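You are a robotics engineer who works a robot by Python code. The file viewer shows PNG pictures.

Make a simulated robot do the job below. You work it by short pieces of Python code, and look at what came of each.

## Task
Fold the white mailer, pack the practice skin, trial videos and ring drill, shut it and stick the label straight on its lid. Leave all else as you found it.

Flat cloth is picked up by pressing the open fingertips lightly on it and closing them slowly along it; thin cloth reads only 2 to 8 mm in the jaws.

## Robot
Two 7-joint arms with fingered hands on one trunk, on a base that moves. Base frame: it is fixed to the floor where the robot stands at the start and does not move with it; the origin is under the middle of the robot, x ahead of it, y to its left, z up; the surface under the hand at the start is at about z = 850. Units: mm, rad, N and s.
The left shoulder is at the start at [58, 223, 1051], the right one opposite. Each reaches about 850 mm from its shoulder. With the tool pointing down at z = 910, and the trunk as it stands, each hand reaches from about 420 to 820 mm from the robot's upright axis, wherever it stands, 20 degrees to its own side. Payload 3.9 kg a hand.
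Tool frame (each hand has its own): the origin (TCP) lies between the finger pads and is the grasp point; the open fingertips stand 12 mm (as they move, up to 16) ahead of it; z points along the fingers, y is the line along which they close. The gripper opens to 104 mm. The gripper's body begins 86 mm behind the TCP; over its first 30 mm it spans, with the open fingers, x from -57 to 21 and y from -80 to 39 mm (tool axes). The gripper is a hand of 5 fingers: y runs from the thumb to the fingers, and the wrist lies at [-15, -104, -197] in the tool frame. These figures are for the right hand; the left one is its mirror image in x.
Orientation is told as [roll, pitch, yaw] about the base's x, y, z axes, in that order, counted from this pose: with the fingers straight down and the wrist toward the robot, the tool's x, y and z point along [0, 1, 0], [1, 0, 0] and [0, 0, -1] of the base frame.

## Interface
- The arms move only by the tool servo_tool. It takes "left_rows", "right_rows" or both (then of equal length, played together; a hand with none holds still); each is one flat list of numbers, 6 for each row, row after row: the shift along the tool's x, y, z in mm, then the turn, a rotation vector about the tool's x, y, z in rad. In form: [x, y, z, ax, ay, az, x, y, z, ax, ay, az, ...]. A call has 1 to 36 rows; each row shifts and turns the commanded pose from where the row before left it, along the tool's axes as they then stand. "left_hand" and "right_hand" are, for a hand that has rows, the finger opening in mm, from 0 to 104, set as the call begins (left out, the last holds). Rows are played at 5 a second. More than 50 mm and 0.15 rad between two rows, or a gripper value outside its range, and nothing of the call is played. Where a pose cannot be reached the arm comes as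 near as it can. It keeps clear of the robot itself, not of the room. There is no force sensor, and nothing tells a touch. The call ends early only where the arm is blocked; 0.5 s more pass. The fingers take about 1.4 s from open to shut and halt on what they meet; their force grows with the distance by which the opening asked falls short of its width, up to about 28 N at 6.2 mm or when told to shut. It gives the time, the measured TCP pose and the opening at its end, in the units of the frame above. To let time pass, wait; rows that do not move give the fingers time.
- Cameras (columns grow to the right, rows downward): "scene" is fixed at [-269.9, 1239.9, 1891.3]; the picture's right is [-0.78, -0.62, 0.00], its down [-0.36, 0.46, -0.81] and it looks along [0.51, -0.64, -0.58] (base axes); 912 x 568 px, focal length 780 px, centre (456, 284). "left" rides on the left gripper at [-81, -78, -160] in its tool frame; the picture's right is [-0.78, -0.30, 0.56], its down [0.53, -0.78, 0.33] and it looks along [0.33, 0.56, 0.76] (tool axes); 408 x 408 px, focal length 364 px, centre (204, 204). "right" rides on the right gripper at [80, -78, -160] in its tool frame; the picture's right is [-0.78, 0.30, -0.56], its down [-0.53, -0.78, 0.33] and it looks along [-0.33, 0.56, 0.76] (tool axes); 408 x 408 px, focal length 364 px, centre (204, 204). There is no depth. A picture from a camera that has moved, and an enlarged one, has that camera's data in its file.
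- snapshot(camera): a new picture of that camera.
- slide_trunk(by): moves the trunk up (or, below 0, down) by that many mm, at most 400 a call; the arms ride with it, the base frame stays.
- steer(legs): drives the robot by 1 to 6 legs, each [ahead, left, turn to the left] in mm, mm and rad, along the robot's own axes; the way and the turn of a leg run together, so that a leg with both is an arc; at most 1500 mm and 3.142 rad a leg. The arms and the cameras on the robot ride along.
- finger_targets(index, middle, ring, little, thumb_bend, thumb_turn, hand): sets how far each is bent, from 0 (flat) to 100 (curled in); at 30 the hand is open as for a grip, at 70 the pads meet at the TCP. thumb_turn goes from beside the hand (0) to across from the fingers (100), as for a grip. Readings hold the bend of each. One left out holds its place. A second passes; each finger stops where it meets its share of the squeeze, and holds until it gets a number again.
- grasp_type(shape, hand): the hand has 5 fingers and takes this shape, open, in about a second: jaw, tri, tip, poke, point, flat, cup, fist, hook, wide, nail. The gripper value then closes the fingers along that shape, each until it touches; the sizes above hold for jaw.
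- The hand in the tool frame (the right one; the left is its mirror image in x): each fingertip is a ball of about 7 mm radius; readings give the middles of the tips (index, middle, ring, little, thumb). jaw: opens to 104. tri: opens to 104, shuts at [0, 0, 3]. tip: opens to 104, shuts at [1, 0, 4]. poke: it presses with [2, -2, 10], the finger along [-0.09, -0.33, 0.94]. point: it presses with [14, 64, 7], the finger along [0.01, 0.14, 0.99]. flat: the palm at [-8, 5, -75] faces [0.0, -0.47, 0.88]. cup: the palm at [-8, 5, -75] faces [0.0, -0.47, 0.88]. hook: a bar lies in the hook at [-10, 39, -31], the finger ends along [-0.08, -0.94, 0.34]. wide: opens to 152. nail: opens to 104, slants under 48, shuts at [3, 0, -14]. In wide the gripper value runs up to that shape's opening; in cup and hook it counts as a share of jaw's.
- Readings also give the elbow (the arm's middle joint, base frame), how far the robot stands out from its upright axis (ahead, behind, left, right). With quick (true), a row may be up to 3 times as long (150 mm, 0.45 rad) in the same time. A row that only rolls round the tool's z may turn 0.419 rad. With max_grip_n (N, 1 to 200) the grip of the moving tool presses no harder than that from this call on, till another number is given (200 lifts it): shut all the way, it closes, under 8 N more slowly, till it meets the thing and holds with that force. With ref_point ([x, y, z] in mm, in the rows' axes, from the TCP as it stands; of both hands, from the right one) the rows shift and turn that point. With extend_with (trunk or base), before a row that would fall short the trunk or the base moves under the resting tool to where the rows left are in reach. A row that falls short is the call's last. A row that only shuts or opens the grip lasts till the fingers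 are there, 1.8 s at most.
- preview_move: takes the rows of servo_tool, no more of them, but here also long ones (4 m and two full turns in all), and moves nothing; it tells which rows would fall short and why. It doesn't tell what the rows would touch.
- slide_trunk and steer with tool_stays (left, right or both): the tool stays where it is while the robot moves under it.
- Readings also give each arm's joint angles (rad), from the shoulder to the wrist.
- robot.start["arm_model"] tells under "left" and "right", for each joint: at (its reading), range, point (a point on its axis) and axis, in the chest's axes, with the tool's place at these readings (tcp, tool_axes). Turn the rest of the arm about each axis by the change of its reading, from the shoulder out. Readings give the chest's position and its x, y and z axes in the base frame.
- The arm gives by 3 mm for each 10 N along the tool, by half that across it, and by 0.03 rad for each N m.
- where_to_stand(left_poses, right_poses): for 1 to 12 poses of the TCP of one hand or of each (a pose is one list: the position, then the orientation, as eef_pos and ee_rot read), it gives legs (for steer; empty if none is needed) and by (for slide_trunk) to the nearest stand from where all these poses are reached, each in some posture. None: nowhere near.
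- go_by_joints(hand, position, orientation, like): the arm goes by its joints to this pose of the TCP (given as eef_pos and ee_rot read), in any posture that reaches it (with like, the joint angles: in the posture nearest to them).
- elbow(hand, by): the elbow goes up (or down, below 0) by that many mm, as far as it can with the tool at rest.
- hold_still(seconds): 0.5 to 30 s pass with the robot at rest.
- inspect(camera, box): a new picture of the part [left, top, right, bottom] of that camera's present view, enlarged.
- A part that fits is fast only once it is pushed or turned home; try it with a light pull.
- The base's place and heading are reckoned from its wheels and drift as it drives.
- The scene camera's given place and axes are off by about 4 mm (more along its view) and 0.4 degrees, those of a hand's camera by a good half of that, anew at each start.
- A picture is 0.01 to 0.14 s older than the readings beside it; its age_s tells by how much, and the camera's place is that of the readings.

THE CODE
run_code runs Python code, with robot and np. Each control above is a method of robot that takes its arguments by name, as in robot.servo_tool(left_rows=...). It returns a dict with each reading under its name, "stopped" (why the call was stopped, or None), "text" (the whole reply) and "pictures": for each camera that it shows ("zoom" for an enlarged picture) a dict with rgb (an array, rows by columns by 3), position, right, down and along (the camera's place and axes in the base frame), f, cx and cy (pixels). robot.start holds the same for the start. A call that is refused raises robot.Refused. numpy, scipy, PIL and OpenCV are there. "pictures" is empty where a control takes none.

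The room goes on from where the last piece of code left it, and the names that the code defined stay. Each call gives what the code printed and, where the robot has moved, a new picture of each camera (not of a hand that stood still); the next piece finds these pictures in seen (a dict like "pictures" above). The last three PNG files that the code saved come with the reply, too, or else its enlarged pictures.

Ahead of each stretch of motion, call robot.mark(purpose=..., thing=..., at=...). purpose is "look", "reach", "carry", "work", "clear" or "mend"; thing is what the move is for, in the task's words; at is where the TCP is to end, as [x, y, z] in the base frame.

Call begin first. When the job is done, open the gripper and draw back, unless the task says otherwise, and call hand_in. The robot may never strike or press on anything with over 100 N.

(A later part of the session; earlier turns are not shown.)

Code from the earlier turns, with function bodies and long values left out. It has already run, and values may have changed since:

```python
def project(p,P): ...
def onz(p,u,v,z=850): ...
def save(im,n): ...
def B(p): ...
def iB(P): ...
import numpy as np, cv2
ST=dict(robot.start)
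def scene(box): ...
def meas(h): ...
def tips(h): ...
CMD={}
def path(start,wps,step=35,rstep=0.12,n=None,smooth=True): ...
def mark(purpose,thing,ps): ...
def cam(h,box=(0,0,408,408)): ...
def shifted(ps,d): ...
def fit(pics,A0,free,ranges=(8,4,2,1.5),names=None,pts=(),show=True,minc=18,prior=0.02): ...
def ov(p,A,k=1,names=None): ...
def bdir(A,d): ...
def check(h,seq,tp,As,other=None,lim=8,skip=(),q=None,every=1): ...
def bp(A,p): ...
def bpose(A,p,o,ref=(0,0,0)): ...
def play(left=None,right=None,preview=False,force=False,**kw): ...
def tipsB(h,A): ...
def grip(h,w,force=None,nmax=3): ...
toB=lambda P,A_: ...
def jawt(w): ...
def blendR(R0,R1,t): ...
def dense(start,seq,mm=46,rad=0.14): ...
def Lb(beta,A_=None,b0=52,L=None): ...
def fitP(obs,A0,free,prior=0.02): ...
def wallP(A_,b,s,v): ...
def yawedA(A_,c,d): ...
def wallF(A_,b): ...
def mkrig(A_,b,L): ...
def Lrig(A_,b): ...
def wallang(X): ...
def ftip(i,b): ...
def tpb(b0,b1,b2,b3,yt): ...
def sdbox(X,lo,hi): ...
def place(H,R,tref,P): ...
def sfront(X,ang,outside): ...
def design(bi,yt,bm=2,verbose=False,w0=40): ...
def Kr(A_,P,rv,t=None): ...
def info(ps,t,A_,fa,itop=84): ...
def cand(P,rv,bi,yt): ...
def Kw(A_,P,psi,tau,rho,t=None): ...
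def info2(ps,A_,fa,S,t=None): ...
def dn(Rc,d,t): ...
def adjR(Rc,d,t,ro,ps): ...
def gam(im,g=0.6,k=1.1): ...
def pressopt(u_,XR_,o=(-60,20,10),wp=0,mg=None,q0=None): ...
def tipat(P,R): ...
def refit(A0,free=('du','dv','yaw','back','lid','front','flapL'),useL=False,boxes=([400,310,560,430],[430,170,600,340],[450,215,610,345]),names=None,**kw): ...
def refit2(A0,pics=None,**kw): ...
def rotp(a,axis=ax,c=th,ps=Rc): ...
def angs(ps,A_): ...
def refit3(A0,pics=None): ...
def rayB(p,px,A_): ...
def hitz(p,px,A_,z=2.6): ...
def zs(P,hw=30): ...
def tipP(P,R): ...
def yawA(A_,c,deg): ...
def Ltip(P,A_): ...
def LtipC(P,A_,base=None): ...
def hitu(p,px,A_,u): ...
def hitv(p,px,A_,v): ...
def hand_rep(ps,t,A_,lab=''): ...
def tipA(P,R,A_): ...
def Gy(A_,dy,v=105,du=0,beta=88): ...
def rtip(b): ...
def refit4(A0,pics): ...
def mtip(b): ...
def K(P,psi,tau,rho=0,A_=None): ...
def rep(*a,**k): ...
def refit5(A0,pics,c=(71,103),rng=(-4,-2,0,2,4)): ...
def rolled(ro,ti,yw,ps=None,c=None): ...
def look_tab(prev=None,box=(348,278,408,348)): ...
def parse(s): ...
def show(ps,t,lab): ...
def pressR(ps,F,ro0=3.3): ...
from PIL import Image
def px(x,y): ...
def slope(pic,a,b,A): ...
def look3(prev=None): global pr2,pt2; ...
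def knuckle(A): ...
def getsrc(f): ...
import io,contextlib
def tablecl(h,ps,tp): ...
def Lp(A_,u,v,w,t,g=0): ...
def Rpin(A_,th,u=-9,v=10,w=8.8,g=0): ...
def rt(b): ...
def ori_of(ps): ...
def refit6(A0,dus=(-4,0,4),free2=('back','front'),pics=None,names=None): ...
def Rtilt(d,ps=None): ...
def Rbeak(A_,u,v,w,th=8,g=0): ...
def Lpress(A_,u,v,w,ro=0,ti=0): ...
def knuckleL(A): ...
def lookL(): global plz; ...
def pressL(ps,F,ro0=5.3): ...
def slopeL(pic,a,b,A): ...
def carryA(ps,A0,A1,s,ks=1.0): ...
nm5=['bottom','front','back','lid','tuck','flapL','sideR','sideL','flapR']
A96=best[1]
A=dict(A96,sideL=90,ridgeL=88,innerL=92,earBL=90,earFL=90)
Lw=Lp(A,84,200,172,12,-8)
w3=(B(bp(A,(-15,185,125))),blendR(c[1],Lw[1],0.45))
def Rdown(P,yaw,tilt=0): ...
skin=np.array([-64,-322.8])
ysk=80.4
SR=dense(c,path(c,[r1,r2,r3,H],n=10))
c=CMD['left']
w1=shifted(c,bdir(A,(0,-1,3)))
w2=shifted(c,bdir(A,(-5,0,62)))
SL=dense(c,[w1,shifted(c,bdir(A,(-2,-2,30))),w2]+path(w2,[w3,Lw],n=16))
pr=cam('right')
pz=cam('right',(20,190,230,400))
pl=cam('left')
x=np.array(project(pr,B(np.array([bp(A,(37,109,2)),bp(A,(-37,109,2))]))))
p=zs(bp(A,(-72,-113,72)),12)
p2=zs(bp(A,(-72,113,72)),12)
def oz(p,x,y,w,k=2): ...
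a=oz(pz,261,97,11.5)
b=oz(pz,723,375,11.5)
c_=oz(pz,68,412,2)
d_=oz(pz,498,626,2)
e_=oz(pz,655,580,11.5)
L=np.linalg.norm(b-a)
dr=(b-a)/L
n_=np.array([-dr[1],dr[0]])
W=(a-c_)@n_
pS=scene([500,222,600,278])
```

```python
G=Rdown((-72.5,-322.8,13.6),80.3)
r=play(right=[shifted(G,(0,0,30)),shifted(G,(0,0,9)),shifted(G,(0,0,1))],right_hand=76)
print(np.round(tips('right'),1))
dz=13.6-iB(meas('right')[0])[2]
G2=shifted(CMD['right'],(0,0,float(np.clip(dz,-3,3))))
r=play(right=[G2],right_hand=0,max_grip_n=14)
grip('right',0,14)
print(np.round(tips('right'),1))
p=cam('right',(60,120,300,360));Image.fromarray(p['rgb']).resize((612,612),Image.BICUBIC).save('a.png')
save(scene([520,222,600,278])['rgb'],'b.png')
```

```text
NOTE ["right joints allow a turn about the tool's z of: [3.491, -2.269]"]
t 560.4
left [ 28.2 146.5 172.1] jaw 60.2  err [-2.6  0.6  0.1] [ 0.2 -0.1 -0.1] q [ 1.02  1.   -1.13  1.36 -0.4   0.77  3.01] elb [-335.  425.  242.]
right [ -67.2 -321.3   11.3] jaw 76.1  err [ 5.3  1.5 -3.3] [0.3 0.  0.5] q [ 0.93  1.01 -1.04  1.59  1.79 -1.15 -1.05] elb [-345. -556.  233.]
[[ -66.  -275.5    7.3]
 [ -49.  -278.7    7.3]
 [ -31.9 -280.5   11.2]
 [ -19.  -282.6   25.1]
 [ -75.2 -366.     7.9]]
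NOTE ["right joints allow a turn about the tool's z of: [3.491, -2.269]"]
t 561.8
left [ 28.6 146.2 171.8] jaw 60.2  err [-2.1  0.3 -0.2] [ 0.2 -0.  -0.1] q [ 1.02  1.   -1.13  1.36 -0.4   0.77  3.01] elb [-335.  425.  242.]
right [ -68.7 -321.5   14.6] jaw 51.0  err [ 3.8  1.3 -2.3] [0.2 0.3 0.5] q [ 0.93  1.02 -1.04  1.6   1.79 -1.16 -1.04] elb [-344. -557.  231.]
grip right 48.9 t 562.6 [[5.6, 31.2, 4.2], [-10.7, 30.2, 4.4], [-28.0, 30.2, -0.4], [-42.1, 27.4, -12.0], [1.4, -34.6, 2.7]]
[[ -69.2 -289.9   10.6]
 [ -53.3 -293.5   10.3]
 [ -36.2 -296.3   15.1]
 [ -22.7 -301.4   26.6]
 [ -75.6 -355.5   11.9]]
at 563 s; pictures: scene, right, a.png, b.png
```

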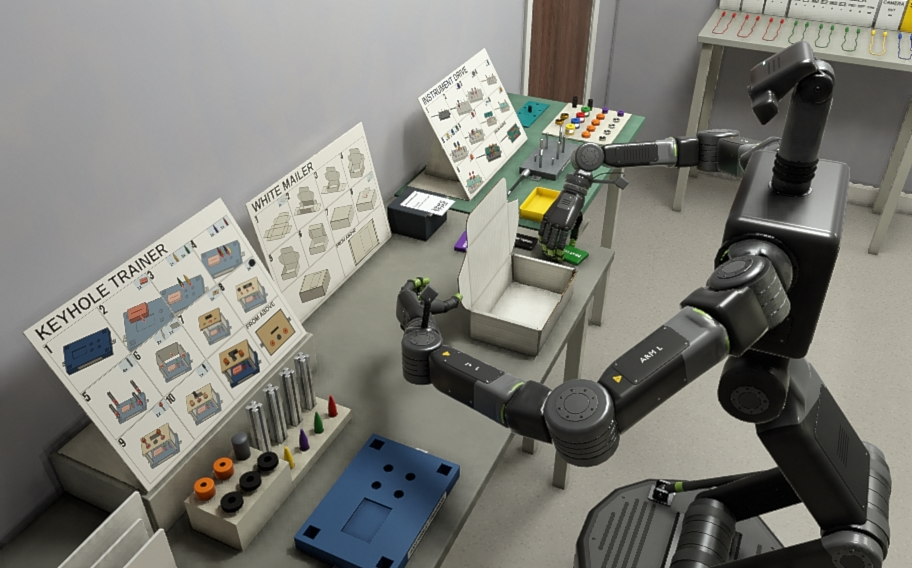

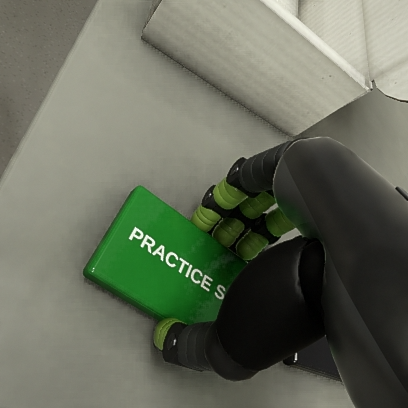

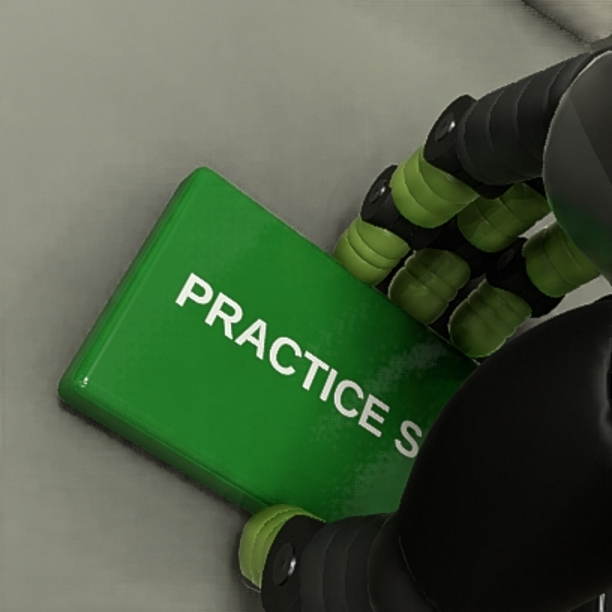

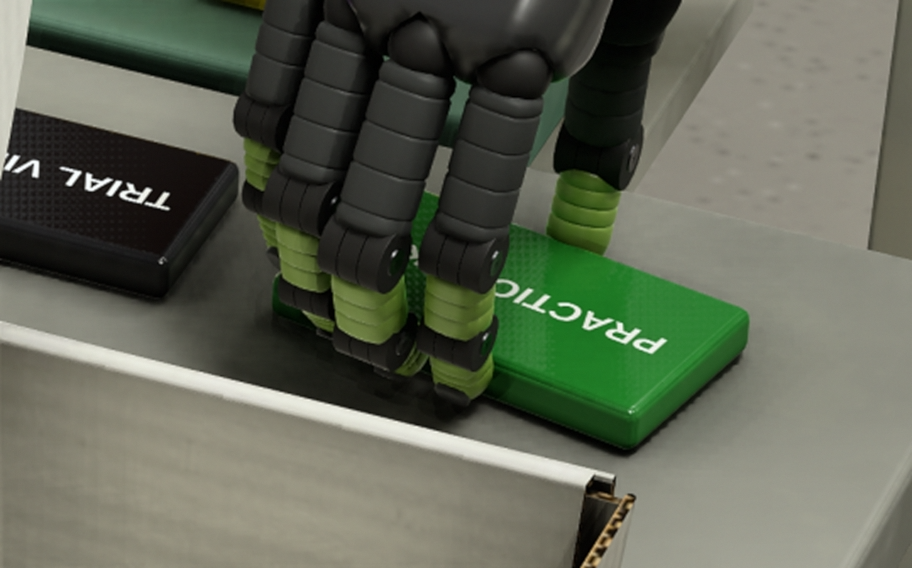

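```python
pics=[scene([405,160,585,330]),scene([470,240,600,365]),scene([440,280,580,380])]
A97=fit(pics,A,['du','dv','yaw','back','front','lid'],names=nm5,ranges=(4,2,1.5));A=dict(A97)
def Rin(u,v,w,yaw=90): return bpose(A,(u,v,w),(yaw,0,0))
Pl=Rin(3,-34,15.5)
c=CMD['right']
S=dense(c,[shifted(c,(0,0,8))]+path(shifted(c,(0,0,8)),[shifted(c,(0,6,70)),(B(np.array([-62,-245,122.])),blendR(c[1],Pl[1],0.4)),Rin(0,-85,122),Rin(3,-37,80),Rin(3,-34,30)],n=12))
q=np.array(ST['right_joint angles'])
q=check('right',S[-6:]+[Pl],jawt(50),A,lim=8,q=q)
check('right',[Pl,Rin(3,46,15.5)],jawt(64),A,lim=8,q=q)
mark('carry','practice skin',Pl)
r=play(right=S)
print(ST['right_width'],tipsB('right',A))
pr=cam('right');save(pr['rgb'],'a.png')
x=np.array(project(pr,B(np.array([bp(A,(37,109,2)),bp(A,(-37,109,2))]))));print(x)
p=cam('right',(135,60,265,190));Image.fromarray(p['rgb']).resize((816,816),Image.BICUBIC).save('b.png')
```

```text
{'du': -48.0, 'dv': -53.9, 'yaw': 0.4, 'back': 98.4, 'front': 73.7, 'lid': -12.8} n 262 inl 237 med 0.25
0  [ 1.3  0.7 -1.2  1.6  1.8 -1.3 -0.7] elb [-252. -489.  264.] 
1  [ 1.3  0.6 -1.2  1.6  1.8 -1.2 -0.7] elb [-236. -470.  269.] 
2  [ 1.3  0.6 -1.3  1.6  1.7 -1.2 -0.7] elb [-224. -450.  267.] 
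3  [ 1.3  0.5 -1.3  1.5  1.7 -1.2 -0.7] elb [-218. -433.  253.] palm-lid:6
4  [ 1.2  0.5 -1.3  1.5  1.6 -1.1 -0.7] elb [-220. -427.  238.] lit-lid:8 palm-lid:4
5  [ 1.2  0.5 -1.3  1.5  1.6 -1.1 -0.7] elb [-225. -423.  219.] lit-back:6 lit-lid:5 palm-lid:1
6  [ 1.1  0.5 -1.3  1.5  1.6 -1.1 -0.8] elb [-229. -420.  209.] idx-bottom:1 mid-bottom:1 ring-bottom:5 thumb-bottom:1 lit-back:5 lit-lid:5 palm-lid:0 wrist-flapR:7 idx-table:2 mid-table:2 ring-table:6 thumb-table:2
0  [ 1.1  0.5 -1.2  1.5  1.6 -1.1 -0.8] elb [-229. -420.  208.] idx-bottom:1 mid-bottom:1 ring-bottom:5 thumb-bottom:1 lit-back:5 lit-lid:5 palm-lid:0 wrist-flapR:7 thumb-innerR:8 idx-table:3 mid-table:3 ring-table:7 thumb-table:3
1  [ 1.2  0.3 -1.3  1.4  1.5 -1.1 -0.7] elb [-207. -358.  207.] idx-bottom:1 mid-bottom:1 ring-bottom:5 thumb-bottom:1 lit-back:5 lit-lid:5 palm-lid:0 wrist-lid:5 wrist-tuck:5 idx-earBL:7 mid-earBL:-0 ring-earBL:5 mid-sideL:4 idx-innerL:5 mid-innerL:-2 ring-innerL:4 idx-table:3 mid-table:3 ring-table:7 thumb-table:3
NOTE ["right joints allow a turn about the tool's z of: [3.491, -2.269]"]
t 566.4
left [ 30.2 147.6 171. ] jaw 60.2  err [-0.6  1.7 -1. ] [ 0.1  0.1 -0. ] q [ 1.02  1.   -1.13  1.36 -0.4   0.77  3.01] elb [-335.  426.  243.]
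right [-41.8 -85.3  30.2] jaw 47.8  err [3.  2.5 0.2] [ 0.2 -0.1  0.5] q [ 1.12  0.47 -1.18  1.48  1.55 -1.17 -0.75] elb [-230. -417.  206.]
47.8 [[-1, -1, 27], [16, -1, 26], [34, -2, 31], [48, -4, 42], [7, -66, 27]]
[[261.26418802 148.18836416]
 [191.3426795   90.78939425]]
at 566 s; pictures: scene, right, a.png, b.png
```

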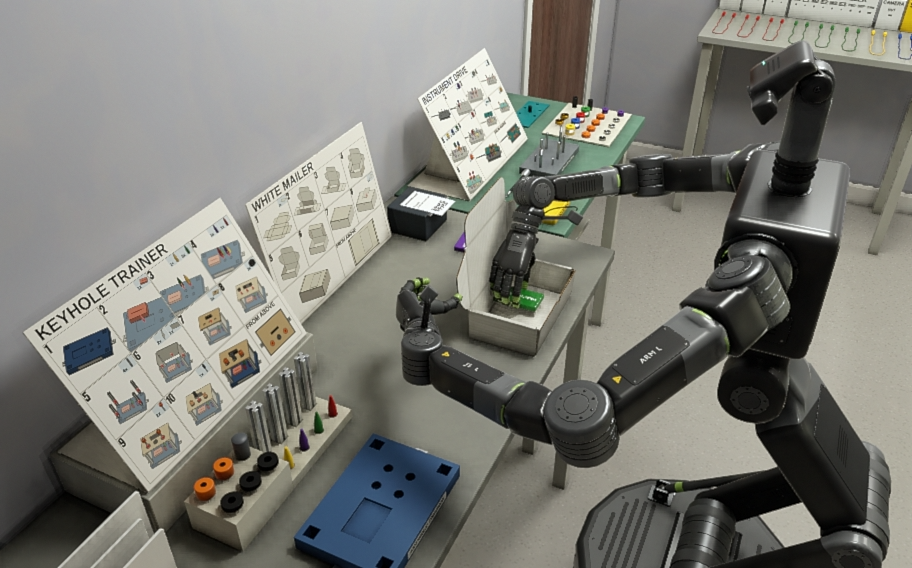

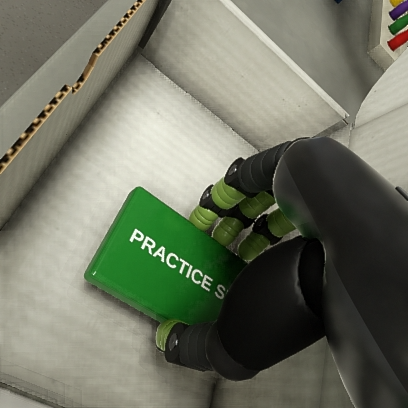

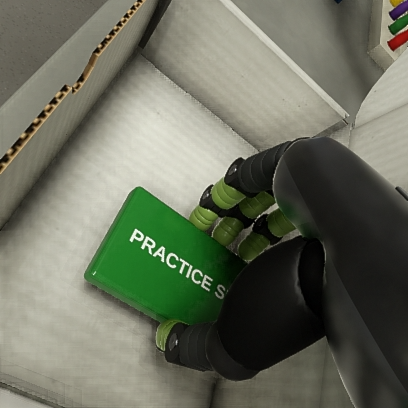

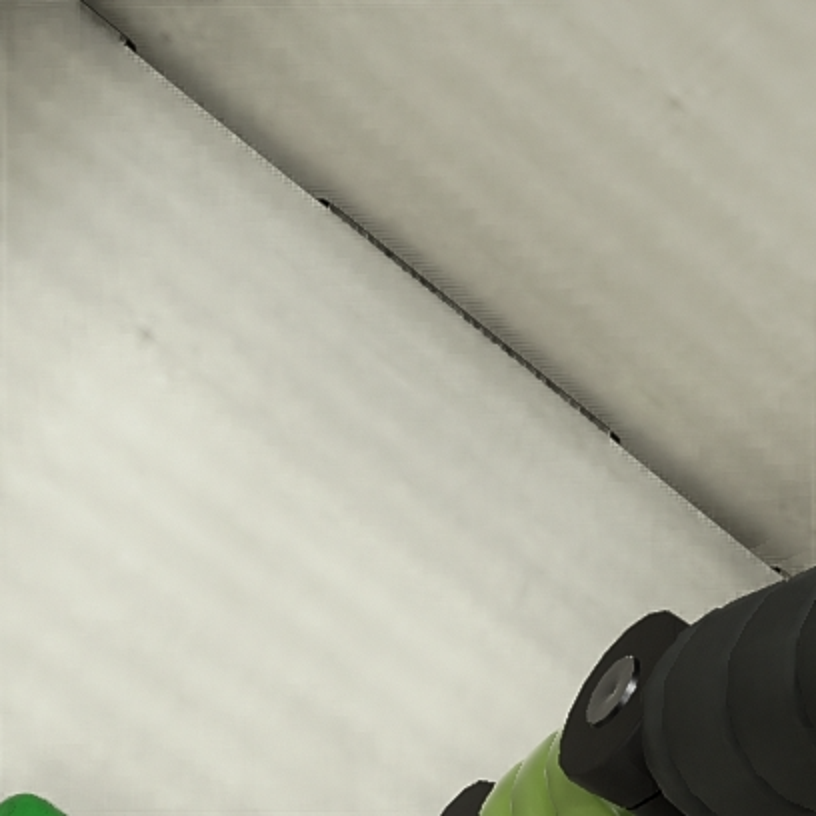

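```python
def refit7(A0,pics,names=nm5,dus=(-6,0,6),dys=(0,),free=('back','front','lid'),fix=dict(back=84.5,front=84.2)):
    best=None
    for dy in dys:
      for du in dus:
        t=dict(A0,du=A0['du']+du,yaw=A0['yaw']+dy,**fix)
        with contextlib.redirect_stdout(io.StringIO()) as f:
            t=fit(pics,t,['du','dv','yaw'],names=names,ranges=(6,3,2));t=fit(pics,t,['du','dv','yaw']+list(free),names=names,ranges=(2,1.5))
        s=f.getvalue().strip().split('\n')[-1];inl=int(s.split('inl')[1].split()[0])
        sc=inl-6*abs(t['back']-84.5)-6*abs(t['front']-84.2)
        if best is None or sc>best[0]: best=(sc,t,s)
    print(best[2]);return best[1]
def spics(): return [scene([405,160,585,330]),scene([470,240,600,345]),scene([440,280,580,380])]
pics=spics()
A97=refit7(dict(A96,sideL=90,ridgeL=88,innerL=92,earBL=90,earFL=90),pics,dys=(-2,0,2));A=dict(A97)
print(tipsB('right',A),np.round(toB(iB(meas('right')[0]),A),1))
save(ov(pr,A),'a.png');save(ov(scene([440,220,610,370]),A),'b.png')
```

```text
{'du': -61.3, 'dv': -53.7, 'yaw': 0.9, 'back': 84.5, 'front': 83.8, 'lid': -0.2} n 333 inl 317 med 0.29
[[13, -1, 27], [30, -2, 26], [47, -2, 31], [61, -5, 42], [19, -67, 27]] [ 19.  -32.   30.2]
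at 566 s; pictures: a.png, b.png
```

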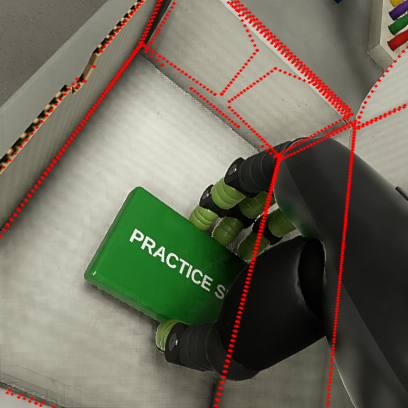

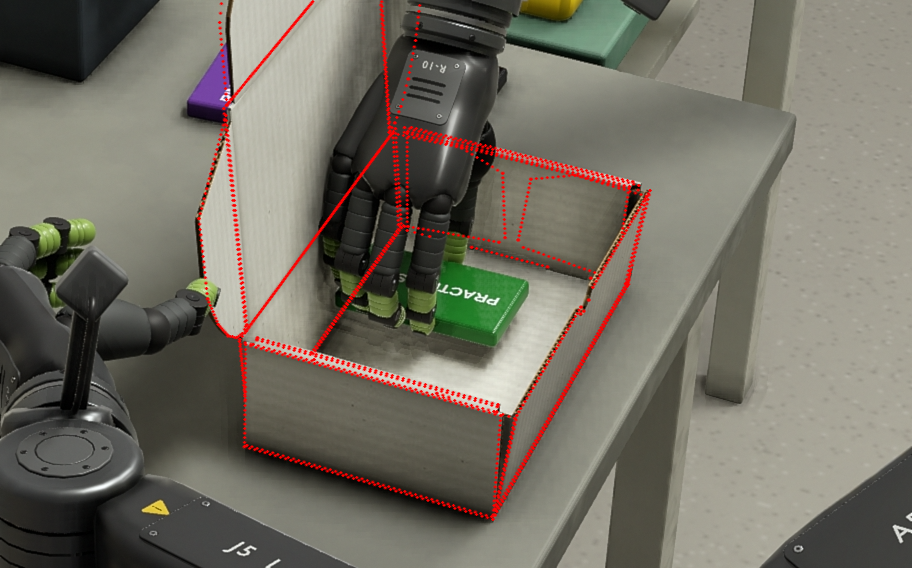

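```python
Pl=Rin(3,-38,16)
r=play(right=[Rin(6,-37,22),Pl])
print(np.round(toB(iB(meas('right')[0]),A),1))
vid=np.array([58,-321.]);Hv=Rdown((54,-321,78),90)
c=CMD['right']
S=dense(c,[c,shifted(c,(0,0,14))]+path(shifted(c,(0,0,14)),[Rin(1,-40,80),Rin(-4,-90,120),(B(np.array([-35,-255,122.])),Hv[1]),(B(np.array([25,-315,100.])),Hv[1]),Hv],n=12))
check('right',S,jawt(68),A,lim=8,q=np.array(ST['right_joint angles']),every=2)
play(right=S,preview=True)
Image.fromarray(cam('right')['rgb']).save('a.png')
```

```text
NOTE ["right joints allow a turn about the tool's z of: [3.316, -2.269]"]
t 567.3
left [ 30.  147.9 171.1] jaw 60.2  err [-0.7  1.9 -0.9] [ 0.1  0.1 -0. ] q [ 1.02  1.   -1.13  1.36 -0.4   0.77  3.01] elb [-335.  426.  243.]
right [-56.7 -91.4  17.5] jaw 47.8  err [1.1 0.3 1.5] [ 0.2 -0.2  0.5] q [ 1.08  0.5  -1.19  1.53  1.53 -1.15 -0.75] elb [-238. -426.  196.]
[  4.1 -37.8  17.5]
0  [ 1.1  0.5 -1.2  1.5  1.5 -1.1 -0.7] elb [-237. -427.  202.] idx-bottom:2 mid-bottom:2 ring-bottom:6 thumb-bottom:2 thumb-earBR:7 thumb-earFR:6 thumb-ridgeR:5 thumb-innerR:3 idx-table:4 mid-table:3 ring-table:7 thumb-table:4
2  [ 1.2  0.5 -1.2  1.6  1.6 -1.2 -0.7] elb [-228. -434.  230.] thumb-ridgeR:7 thumb-innerR:7
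4  [ 1.3  0.6 -1.2  1.6  1.7 -1.2 -0.7] elb [-231. -458.  262.] 
6  [ 1.3  0.7 -1.2  1.7  1.8 -1.2 -0.8] elb [-254. -494.  274.] 
8  [ 1.3  0.8 -1.2  1.6  1.9 -1.3 -0.9] elb [-272. -516.  280.] 
10  [ 1.3  0.8 -1.2  1.4  1.9 -1.4 -1.1] elb [-272. -517.  284.] 
12  [ 1.3  0.7 -1.2  1.1  1.9 -1.4 -1.3] elb [-249. -490.  282.] 
13  [ 1.3  0.6 -1.2  0.9  1.9 -1.5 -1.4] elb [-231. -465.  277.] 
PREVIEW: every row is in reach
at 567 s; pictures: scene, right, a.png
```

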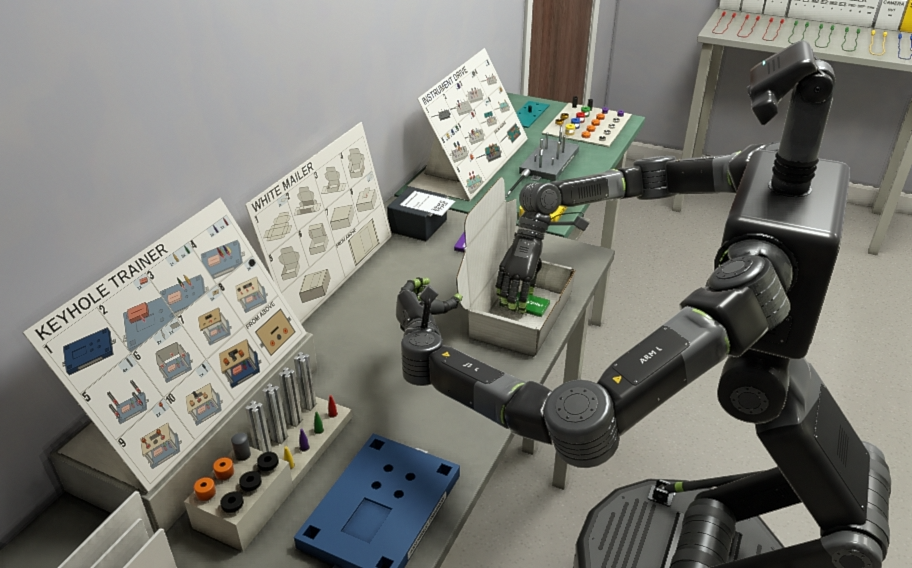

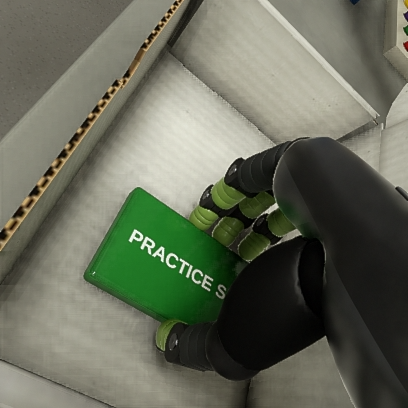

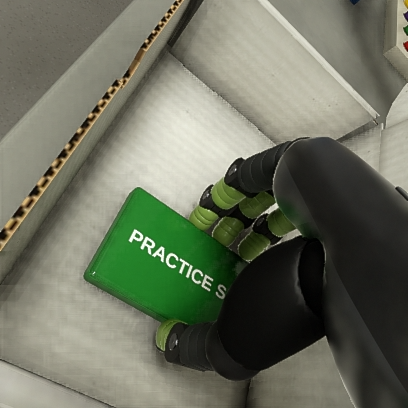

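```python
mark('reach','trial videos',Rdown((54,-321,13),90))
r=play(right=[c]+S,right_hand=69)
pz=cam('right',(20,190,230,400));Image.fromarray(pz['rgb']).resize((816,816),Image.BICUBIC).save('a.png')
save(scene([470,220,610,350])['rgb'],'b.png')
```

```text
NOTE ["right joints allow a turn about the tool's z of: [4.014, -0.349]"]
t 572.3
left [ 30.2 146.1 172.6] jaw 60.2  err [-0.6  0.1  0.6] [ 0.1 -0.  -0. ] q [ 1.02  1.01 -1.13  1.36 -0.4   0.76  3.01] elb [-336.  426.  244.]
right [  58.7 -319.8   74.2] jaw 71.5  err [ 4.7  1.2 -3.8] [0.1 0.2 0.3] q [ 1.28  0.6  -1.04  0.85  1.78 -1.54 -1.4 ] elb [-231. -454.  256.]
at 572 s; pictures: scene, right, a.png, b.png
```

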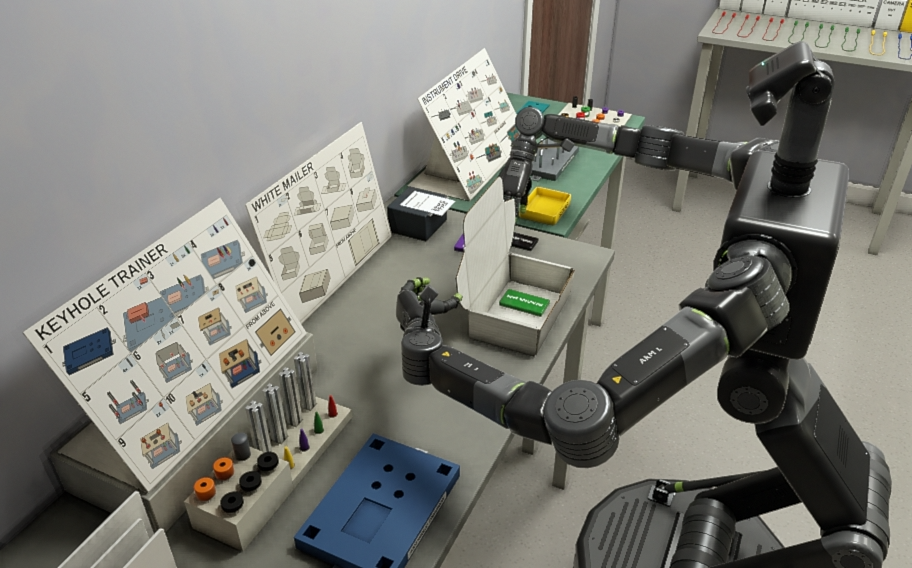

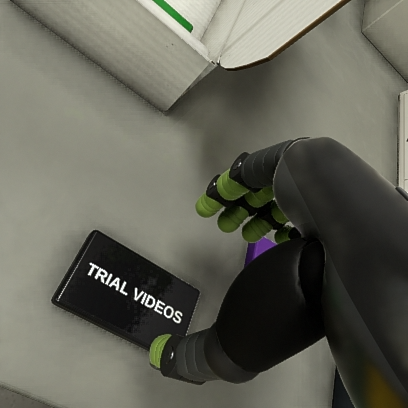

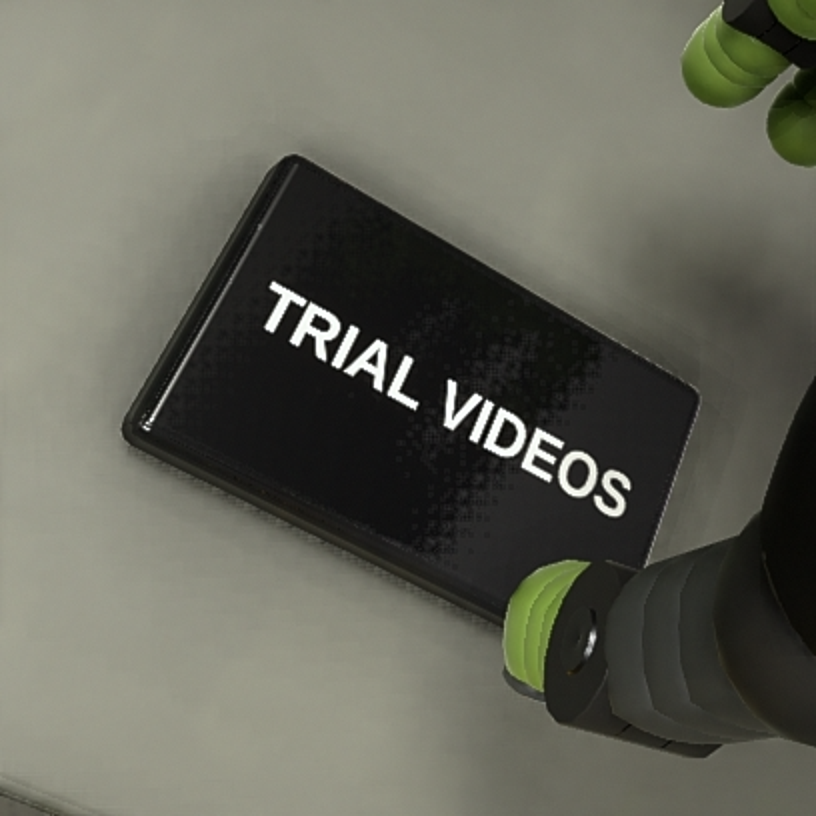

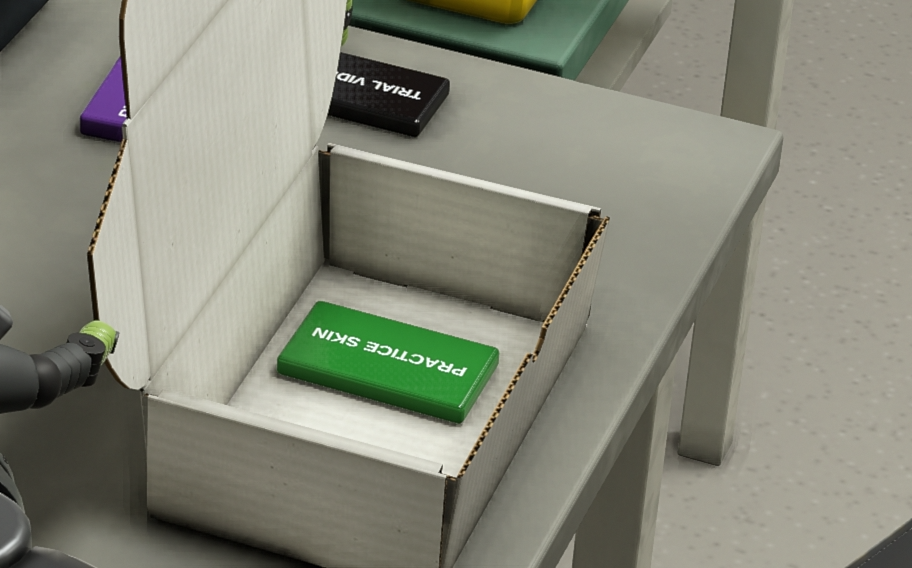

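```python
a=oz(pz,291,151,11.5);b=oz(pz,703,394,11.5);c_=oz(pz,118,438,2);d_=oz(pz,502,630,2)
L=np.linalg.norm(b-a);dr=(b-a)/L;n_=np.array([-dr[1],dr[0]]);W=(a-c_)@n_;yv=np.degrees(np.arctan2(dr[1],dr[0]));cv=(a+b)/2-n_*W/2
print(L,W,yv,cv)
pics=spics();A=refit7(A,pics,dus=(-3,0,3))
pb=scene([470,220,610,350])
print('skin in box',[np.round(toB(iB(onz(pb,x,y,850+14)),A)[:2]).tolist() for x,y in [(316,300),(500,348),(462,409),(276,361)]])
err=iB(meas('right')[0])-iB(CMD['right'][0])
Gv=Rdown((cv[0]-4-err[0],cv[1]+1.2-err[1],13.2-err[2]*0.8),90+yv)
r=play(right=[shifted(Gv,(0,0,30)),shifted(Gv,(0,0,8)),Gv])
print(np.round(tips('right'),1))
grip('right',0,14)
print(np.round(tips('right'),1),np.round(iB(meas('right')[0]),1))
p=cam('right',(60,120,300,360));Image.fromarray(p['rgb']).resize((612,612),Image.BICUBIC).save('a.png')
```

```text
87.48272643297408 49.907076108415076 -0.13790259473815045 [  53.670507   -326.46812119]
{'du': -60.3, 'dv': -54.6, 'yaw': 1.3, 'back': 84.7, 'front': 83.8, 'lid': 0.2} n 450 inl 373 med 0.35
skin in box [[56.0, -63.0], [-43.0, -63.0], [-42.0, -8.0], [56.0, -6.0]]
NOTE ["right joints allow a turn about the tool's z of: [4.014, -0.349]"]
t 573.3
left [ 30.  146.2 172.9] jaw 60.2  err [-0.8  0.3  0.9] [ 0.1 -0.1 -0. ] q [ 1.02  1.01 -1.13  1.36 -0.4   0.76  3.01] elb [-336.  426.  244.]
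right [  48.2 -324.8   12. ] jaw 71.5  err [ 3.2  1.7 -4.2] [-0.1  0.3  0.5] q [ 1.18  0.6  -1.06  0.83  1.79 -1.45 -1.48] elb [-238. -457.  232.]
[[  41.7 -282.9    7.2]
 [  59.  -283.7    8. ]
 [  75.3 -282.9   11.4]
 [  91.1 -280.7   25.2]
 [  48.4 -368.2    9.4]]
grip right 44.4 t 575.7 [[5.8, 27.9, 4.4], [-10.2, 28.5, 3.8], [-27.8, 28.1, -0.2], [-41.6, 23.9, -12.0], [0.5, -33.7, 2.1]]
[[  42.6 -296.8    7.7]
 [  58.6 -296.1    8.3]
 [  76.2 -296.4   12.2]
 [  90.1 -300.5   24. ]
 [  48.3 -358.4   10. ]] [  48.6 -324.7   12.1]
at 576 s; pictures: scene, right, a.png
```

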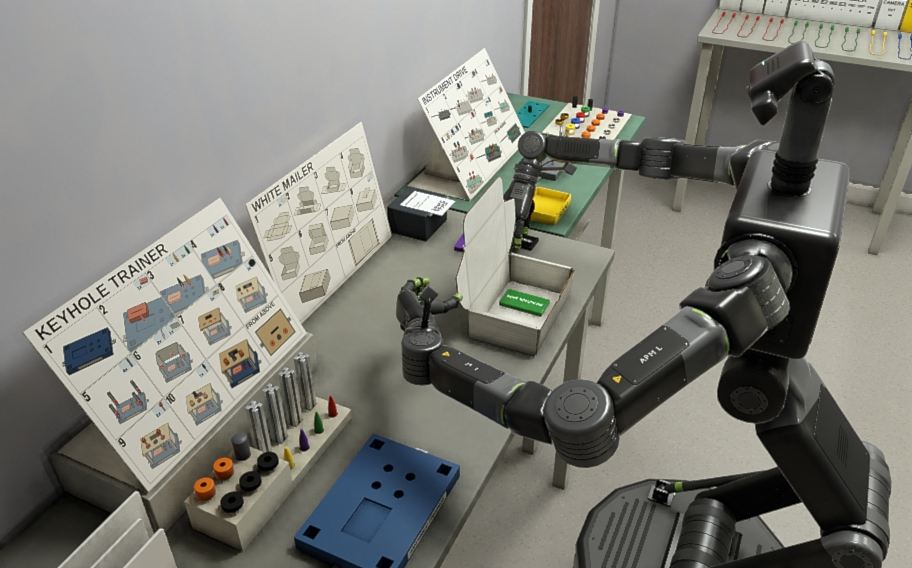

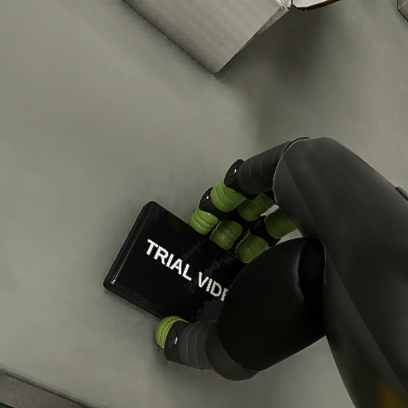

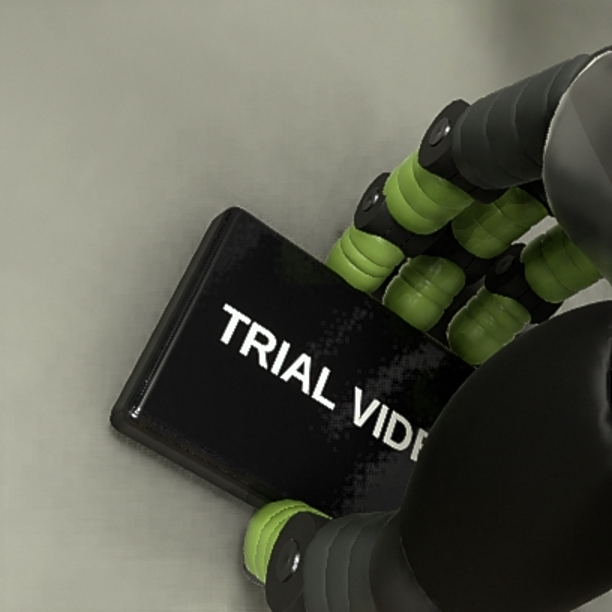

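```python
Pl=Rin(-1,42,13.8)
c=CMD['right'];s0=shifted(c,(0,0,8))
S=dense(c,[s0]+path(s0,[shifted(c,(-12,2,60)),(B(np.array([-30,-275,118.])),c[1]),Rin(-4,-110,124),Rin(-4,10,112),Rin(-2,41,62),Rin(-1,42,24)],n=15))
q=np.array(ST['right_joint angles'])
q=check('right',S+[Pl],jawt(46),A,lim=6,q=q,every=2)
mark('carry','trial videos',Pl)
r=play(right=S)
m=toB(iB(meas('right')[0]),A);print(ST['right_width'],np.round(m,1))
err=iB(meas('right')[0])-iB(CMD['right'][0])
r=play(right=[shifted(Pl,(0,0,-err[2]))])
print(np.round(toB(iB(meas('right')[0]),A),1),tipsB('right',A))
Image.fromarray(cam('right')['rgb']).save('a.png')
```

```text
0  [ 1.2  0.6 -1.1  0.9  1.8 -1.4 -1.5] elb [-240. -467.  242.] idx-videos:-4 mid-videos:-4 ring-videos:0 thumb-videos:-2
2  [ 1.3  0.7 -1.2  1.1  1.9 -1.4 -1.3] elb [-252. -494.  272.] 
4  [ 1.3  0.9 -1.2  1.4  1.9 -1.4 -1.1] elb [-276. -523.  282.] 
6  [ 1.3  0.8 -1.2  1.6  1.9 -1.3 -0.9] elb [-273. -519.  281.] 
8  [ 1.3  0.7 -1.2  1.7  1.8 -1.2 -0.7] elb [-249. -492.  277.] 
10  [ 1.3  0.6 -1.3  1.6  1.7 -1.2 -0.6] elb [-221. -450.  272.] 
12  [ 1.3  0.4 -1.3  1.6  1.7 -1.2 -0.5] elb [-200. -405.  266.] 
14  [ 1.2  0.3 -1.3  1.5  1.6 -1.1 -0.6] elb [-200. -377.  233.] 
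16  [ 1.2  0.3 -1.3  1.4  1.5 -1.1 -0.6] elb [-210. -371.  206.] idx-bottom:-1 mid-bottom:-1 ring-bottom:3 thumb-bottom:-1 mid-innerL:6 idx-table:1 mid-table:1 ring-table:5 thumb-table:1
NOTE ["right joints allow a turn about the tool's z of: [3.491, -1.745]"]
t 580.1
left [ 30.4 145.8 171.5] jaw 60.2  err [-0.4 -0.1 -0.5] [ 0.1  0.  -0.1] q [ 1.02  1.   -1.13  1.36 -0.4   0.76  3.01] elb [-336.  428.  243.]
right [-60.4  -9.3  22.2] jaw 43.2  err [ 1.9  3.4 -1.8] [0.4 0.1 0.2] q [ 1.13  0.31 -1.25  1.44  1.47 -1.12 -0.63] elb [-211. -370.  202.]
43.2 [ 1.  45.4 22.2]
NOTE ["right joints allow a turn about the tool's z of: [3.665, -1.745]"]
t 580.6
left [ 30.3 145.8 171.6] jaw 60.2  err [-0.5 -0.1 -0.4] [ 0.1  0.  -0.1] q [ 1.02  1.   -1.13  1.36 -0.4   0.76  3.01] elb [-336.  428.  243.]
right [-60.1 -10.3  16.5] jaw 43.3  err [2.2 2.3 0.9] [0.5 0.  0.4] q [ 1.12  0.31 -1.25  1.44  1.47 -1.1  -0.64] elb [-212. -369.  199.]
[ 1.2 44.3 16.5] [[-5, 72, 12], [11, 73, 13], [28, 73, 17], [43, 68, 29], [1, 11, 14]]
at 581 s; pictures: scene, right, a.png
```

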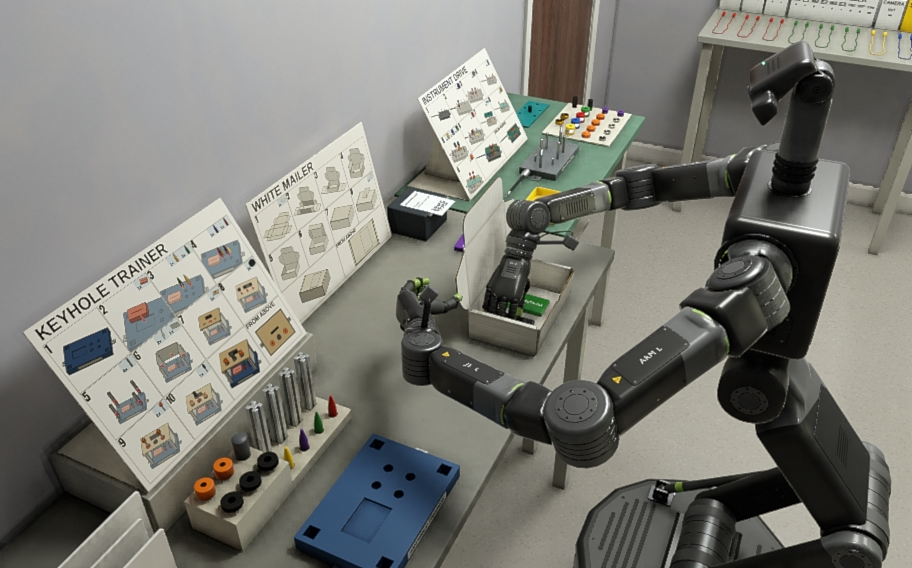

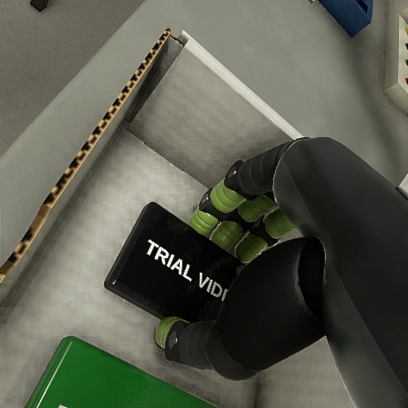

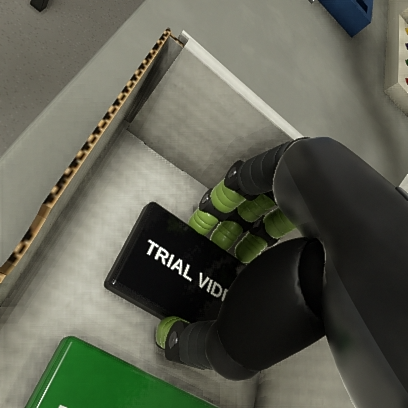

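```python
c=CMD['right']
ringc=np.array([163,-265.5]);yr=6
Hr=Rdown((146,-272,62),yr)
d0=shifted(c,(0,0,-1.8));s0=shifted(c,(0,-1,12))
S=dense(c,[d0,d0,s0]+path(s0,[Rin(-3,38,80),Rin(-4,-20,122),Rin(-6,-150,126,80),Rdown((10,-325,128),50),Rdown((105,-325,116),20),Rdown((140,-290,88),8),Hr],n=19))
q=np.array(ST['right_joint angles'])
q=check('right',S,jawt(58),A,lim=12,q=q,every=2,skip=('videos','skin'))
Gr=Rdown((160,-262,12.3),yr)
q=check('right',[shifted(Gr,(-10,0,26)),shifted(Gr,(-3,0,12)),Gr],jawt(62),A,lim=14,q=q,skip=('videos','skin'))
Pr=Rin(-4,4,26.5,0)
q=check('right',[Rin(-10,0,120,0),Rin(-6,4,70,0),Pr],jawt(58),A,lim=10,q=q,skip=('videos','skin'))
play(right=S+[Gr],preview=True) if False else play(right=dense(c,S+[shifted(Gr,(-3,0,12)),Gr]),preview=True)
Image.fromarray(pl['rgb']).resize((50,50)).save('a.png')
```

```text
0  [ 1.1  0.3 -1.3  1.4  1.5 -1.1 -0.6] elb [-213. -369.  200.] idx-bottom:-1 mid-bottom:-1 ring-bottom:3 thumb-bottom:-1 mid-earBL:5 ring-earBL:10 idx-earFL:11 mid-sideL:9 idx-innerL:10 mid-innerL:3 ring-innerL:9 idx-table:1 mid-table:1 ring-table:5 thumb-table:1
2  [ 1.2  0.3 -1.3  1.5  1.5 -1.1 -0.6] elb [-209. -372.  210.] mid-earBL:6 ring-earBL:11 mid-sideL:10 mid-ridgeL:8 ring-ridgeL:11 idx-innerL:11 mid-innerL:4 ring-innerL:10
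4  [ 1.3  0.4 -1.3  1.5  1.6 -1.2 -0.5] elb [-199. -386.  250.] 
6  [ 1.3  0.5 -1.3  1.6  1.7 -1.2 -0.6] elb [-217. -440.  270.] 
8  [ 1.3  0.7 -1.2  1.7  1.7 -1.2 -0.6] elb [-253. -495.  275.] 
10  [ 1.3  0.9 -1.2  1.8  1.7 -1.2 -0.6] elb [-289. -532.  279.] 
12  [ 1.3  1.  -1.1  1.7  1.7 -1.1 -0.5] elb [-315. -552.  283.] 
14  [ 1.3  1.  -1.1  1.6  1.6 -1.1 -0.4] elb [-312. -551.  283.] 
16  [ 1.3  0.9 -1.2  1.5  1.4 -1.1 -0.1] elb [-290. -534.  283.] 
18  [ 1.3  0.8 -1.2  1.4  1.3 -1.1  0.1] elb [-264. -509.  282.] 
20  [ 1.3  0.6 -1.2  1.2  1.  -1.1  0.5] elb [-230. -462.  270.] 
21  [ 1.3  0.6 -1.3  1.2  1.  -1.   0.5] elb [-222. -443.  256.] 
0  [ 1.2  0.5 -1.2  1.1  0.9 -1.   0.5] elb [-220. -430.  244.] cam-lid:11 cam-flapR:3 mid-label:12 idx-ring:11 mid-ring:11
1  [ 1.2  0.5 -1.2  1.   0.9 -1.   0.5] elb [-217. -420.  236.] cam-flapR:4 idx-table:12 mid-table:12 thumb-table:12 mid-label:7 ring-label:8 idx-ring:-3 mid-ring:-3 ring-ring:1 thumb-ring:7
2  [ 1.2  0.5 -1.2  1.   0.9 -0.9  0.5] elb [-217. -414.  229.] cam-flapR:8 idx-table:-0 mid-table:-0 ring-table:4 thumb-table:-0 mid-label:13 ring-label:12 idx-ring:-7 mid-ring:-7 ring-ring:-7 lit-ring:5 thumb-ring:3
0  [ 1.6  0.3 -1.7  1.9  0.9 -1.5  1.6] elb [-182. -374.  348.] 
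1  [ 1.6  0.3 -1.8  1.9  0.8 -1.4  1.7] elb [-181. -366.  322.] 
2  [ 1.4  0.3 -1.7  1.8  0.7 -1.4  1.7] elb [-186. -365.  280.] thumb-front:9
PREVIEW: every row is in reach
at 581 s; pictures: scene, a.png
```

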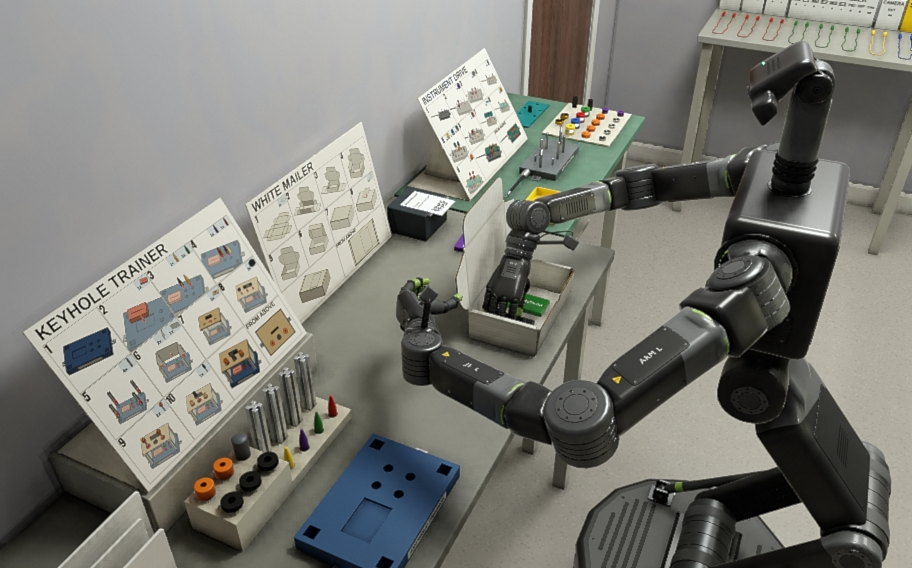

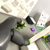

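```python
mark('reach','ring drill',Gr)
r=play(right=S,right_hand=60)
pr=cam('right')
pz=cam('right',(60,150,290,380));Image.fromarray(pz['rgb']).resize((816,816),Image.BICUBIC).save('a.png')
pb=scene([470,220,610,350]);save(pb['rgb'],'b.png')
```

```text
NOTE ["right joints allow a turn about the tool's z of: [1.396, -1.047]"]
t 585.6
left [ 30.2 145.6 171.7] jaw 60.2  err [-0.5 -0.4 -0.3] [ 0.3  0.1 -0.1] q [ 1.02  1.01 -1.13  1.36 -0.4   0.76  3.01] elb [-337.  425.  243.]
right [ 149.9 -268.7   62.4] jaw 60.3  err [3.9 3.3 0.4] [0.3 0.2 0.5] q [ 1.25  0.53 -1.17  1.15  0.92 -1.06  0.5 ] elb [-220. -437.  244.]
at 586 s; pictures: scene, right, a.png, b.png
```

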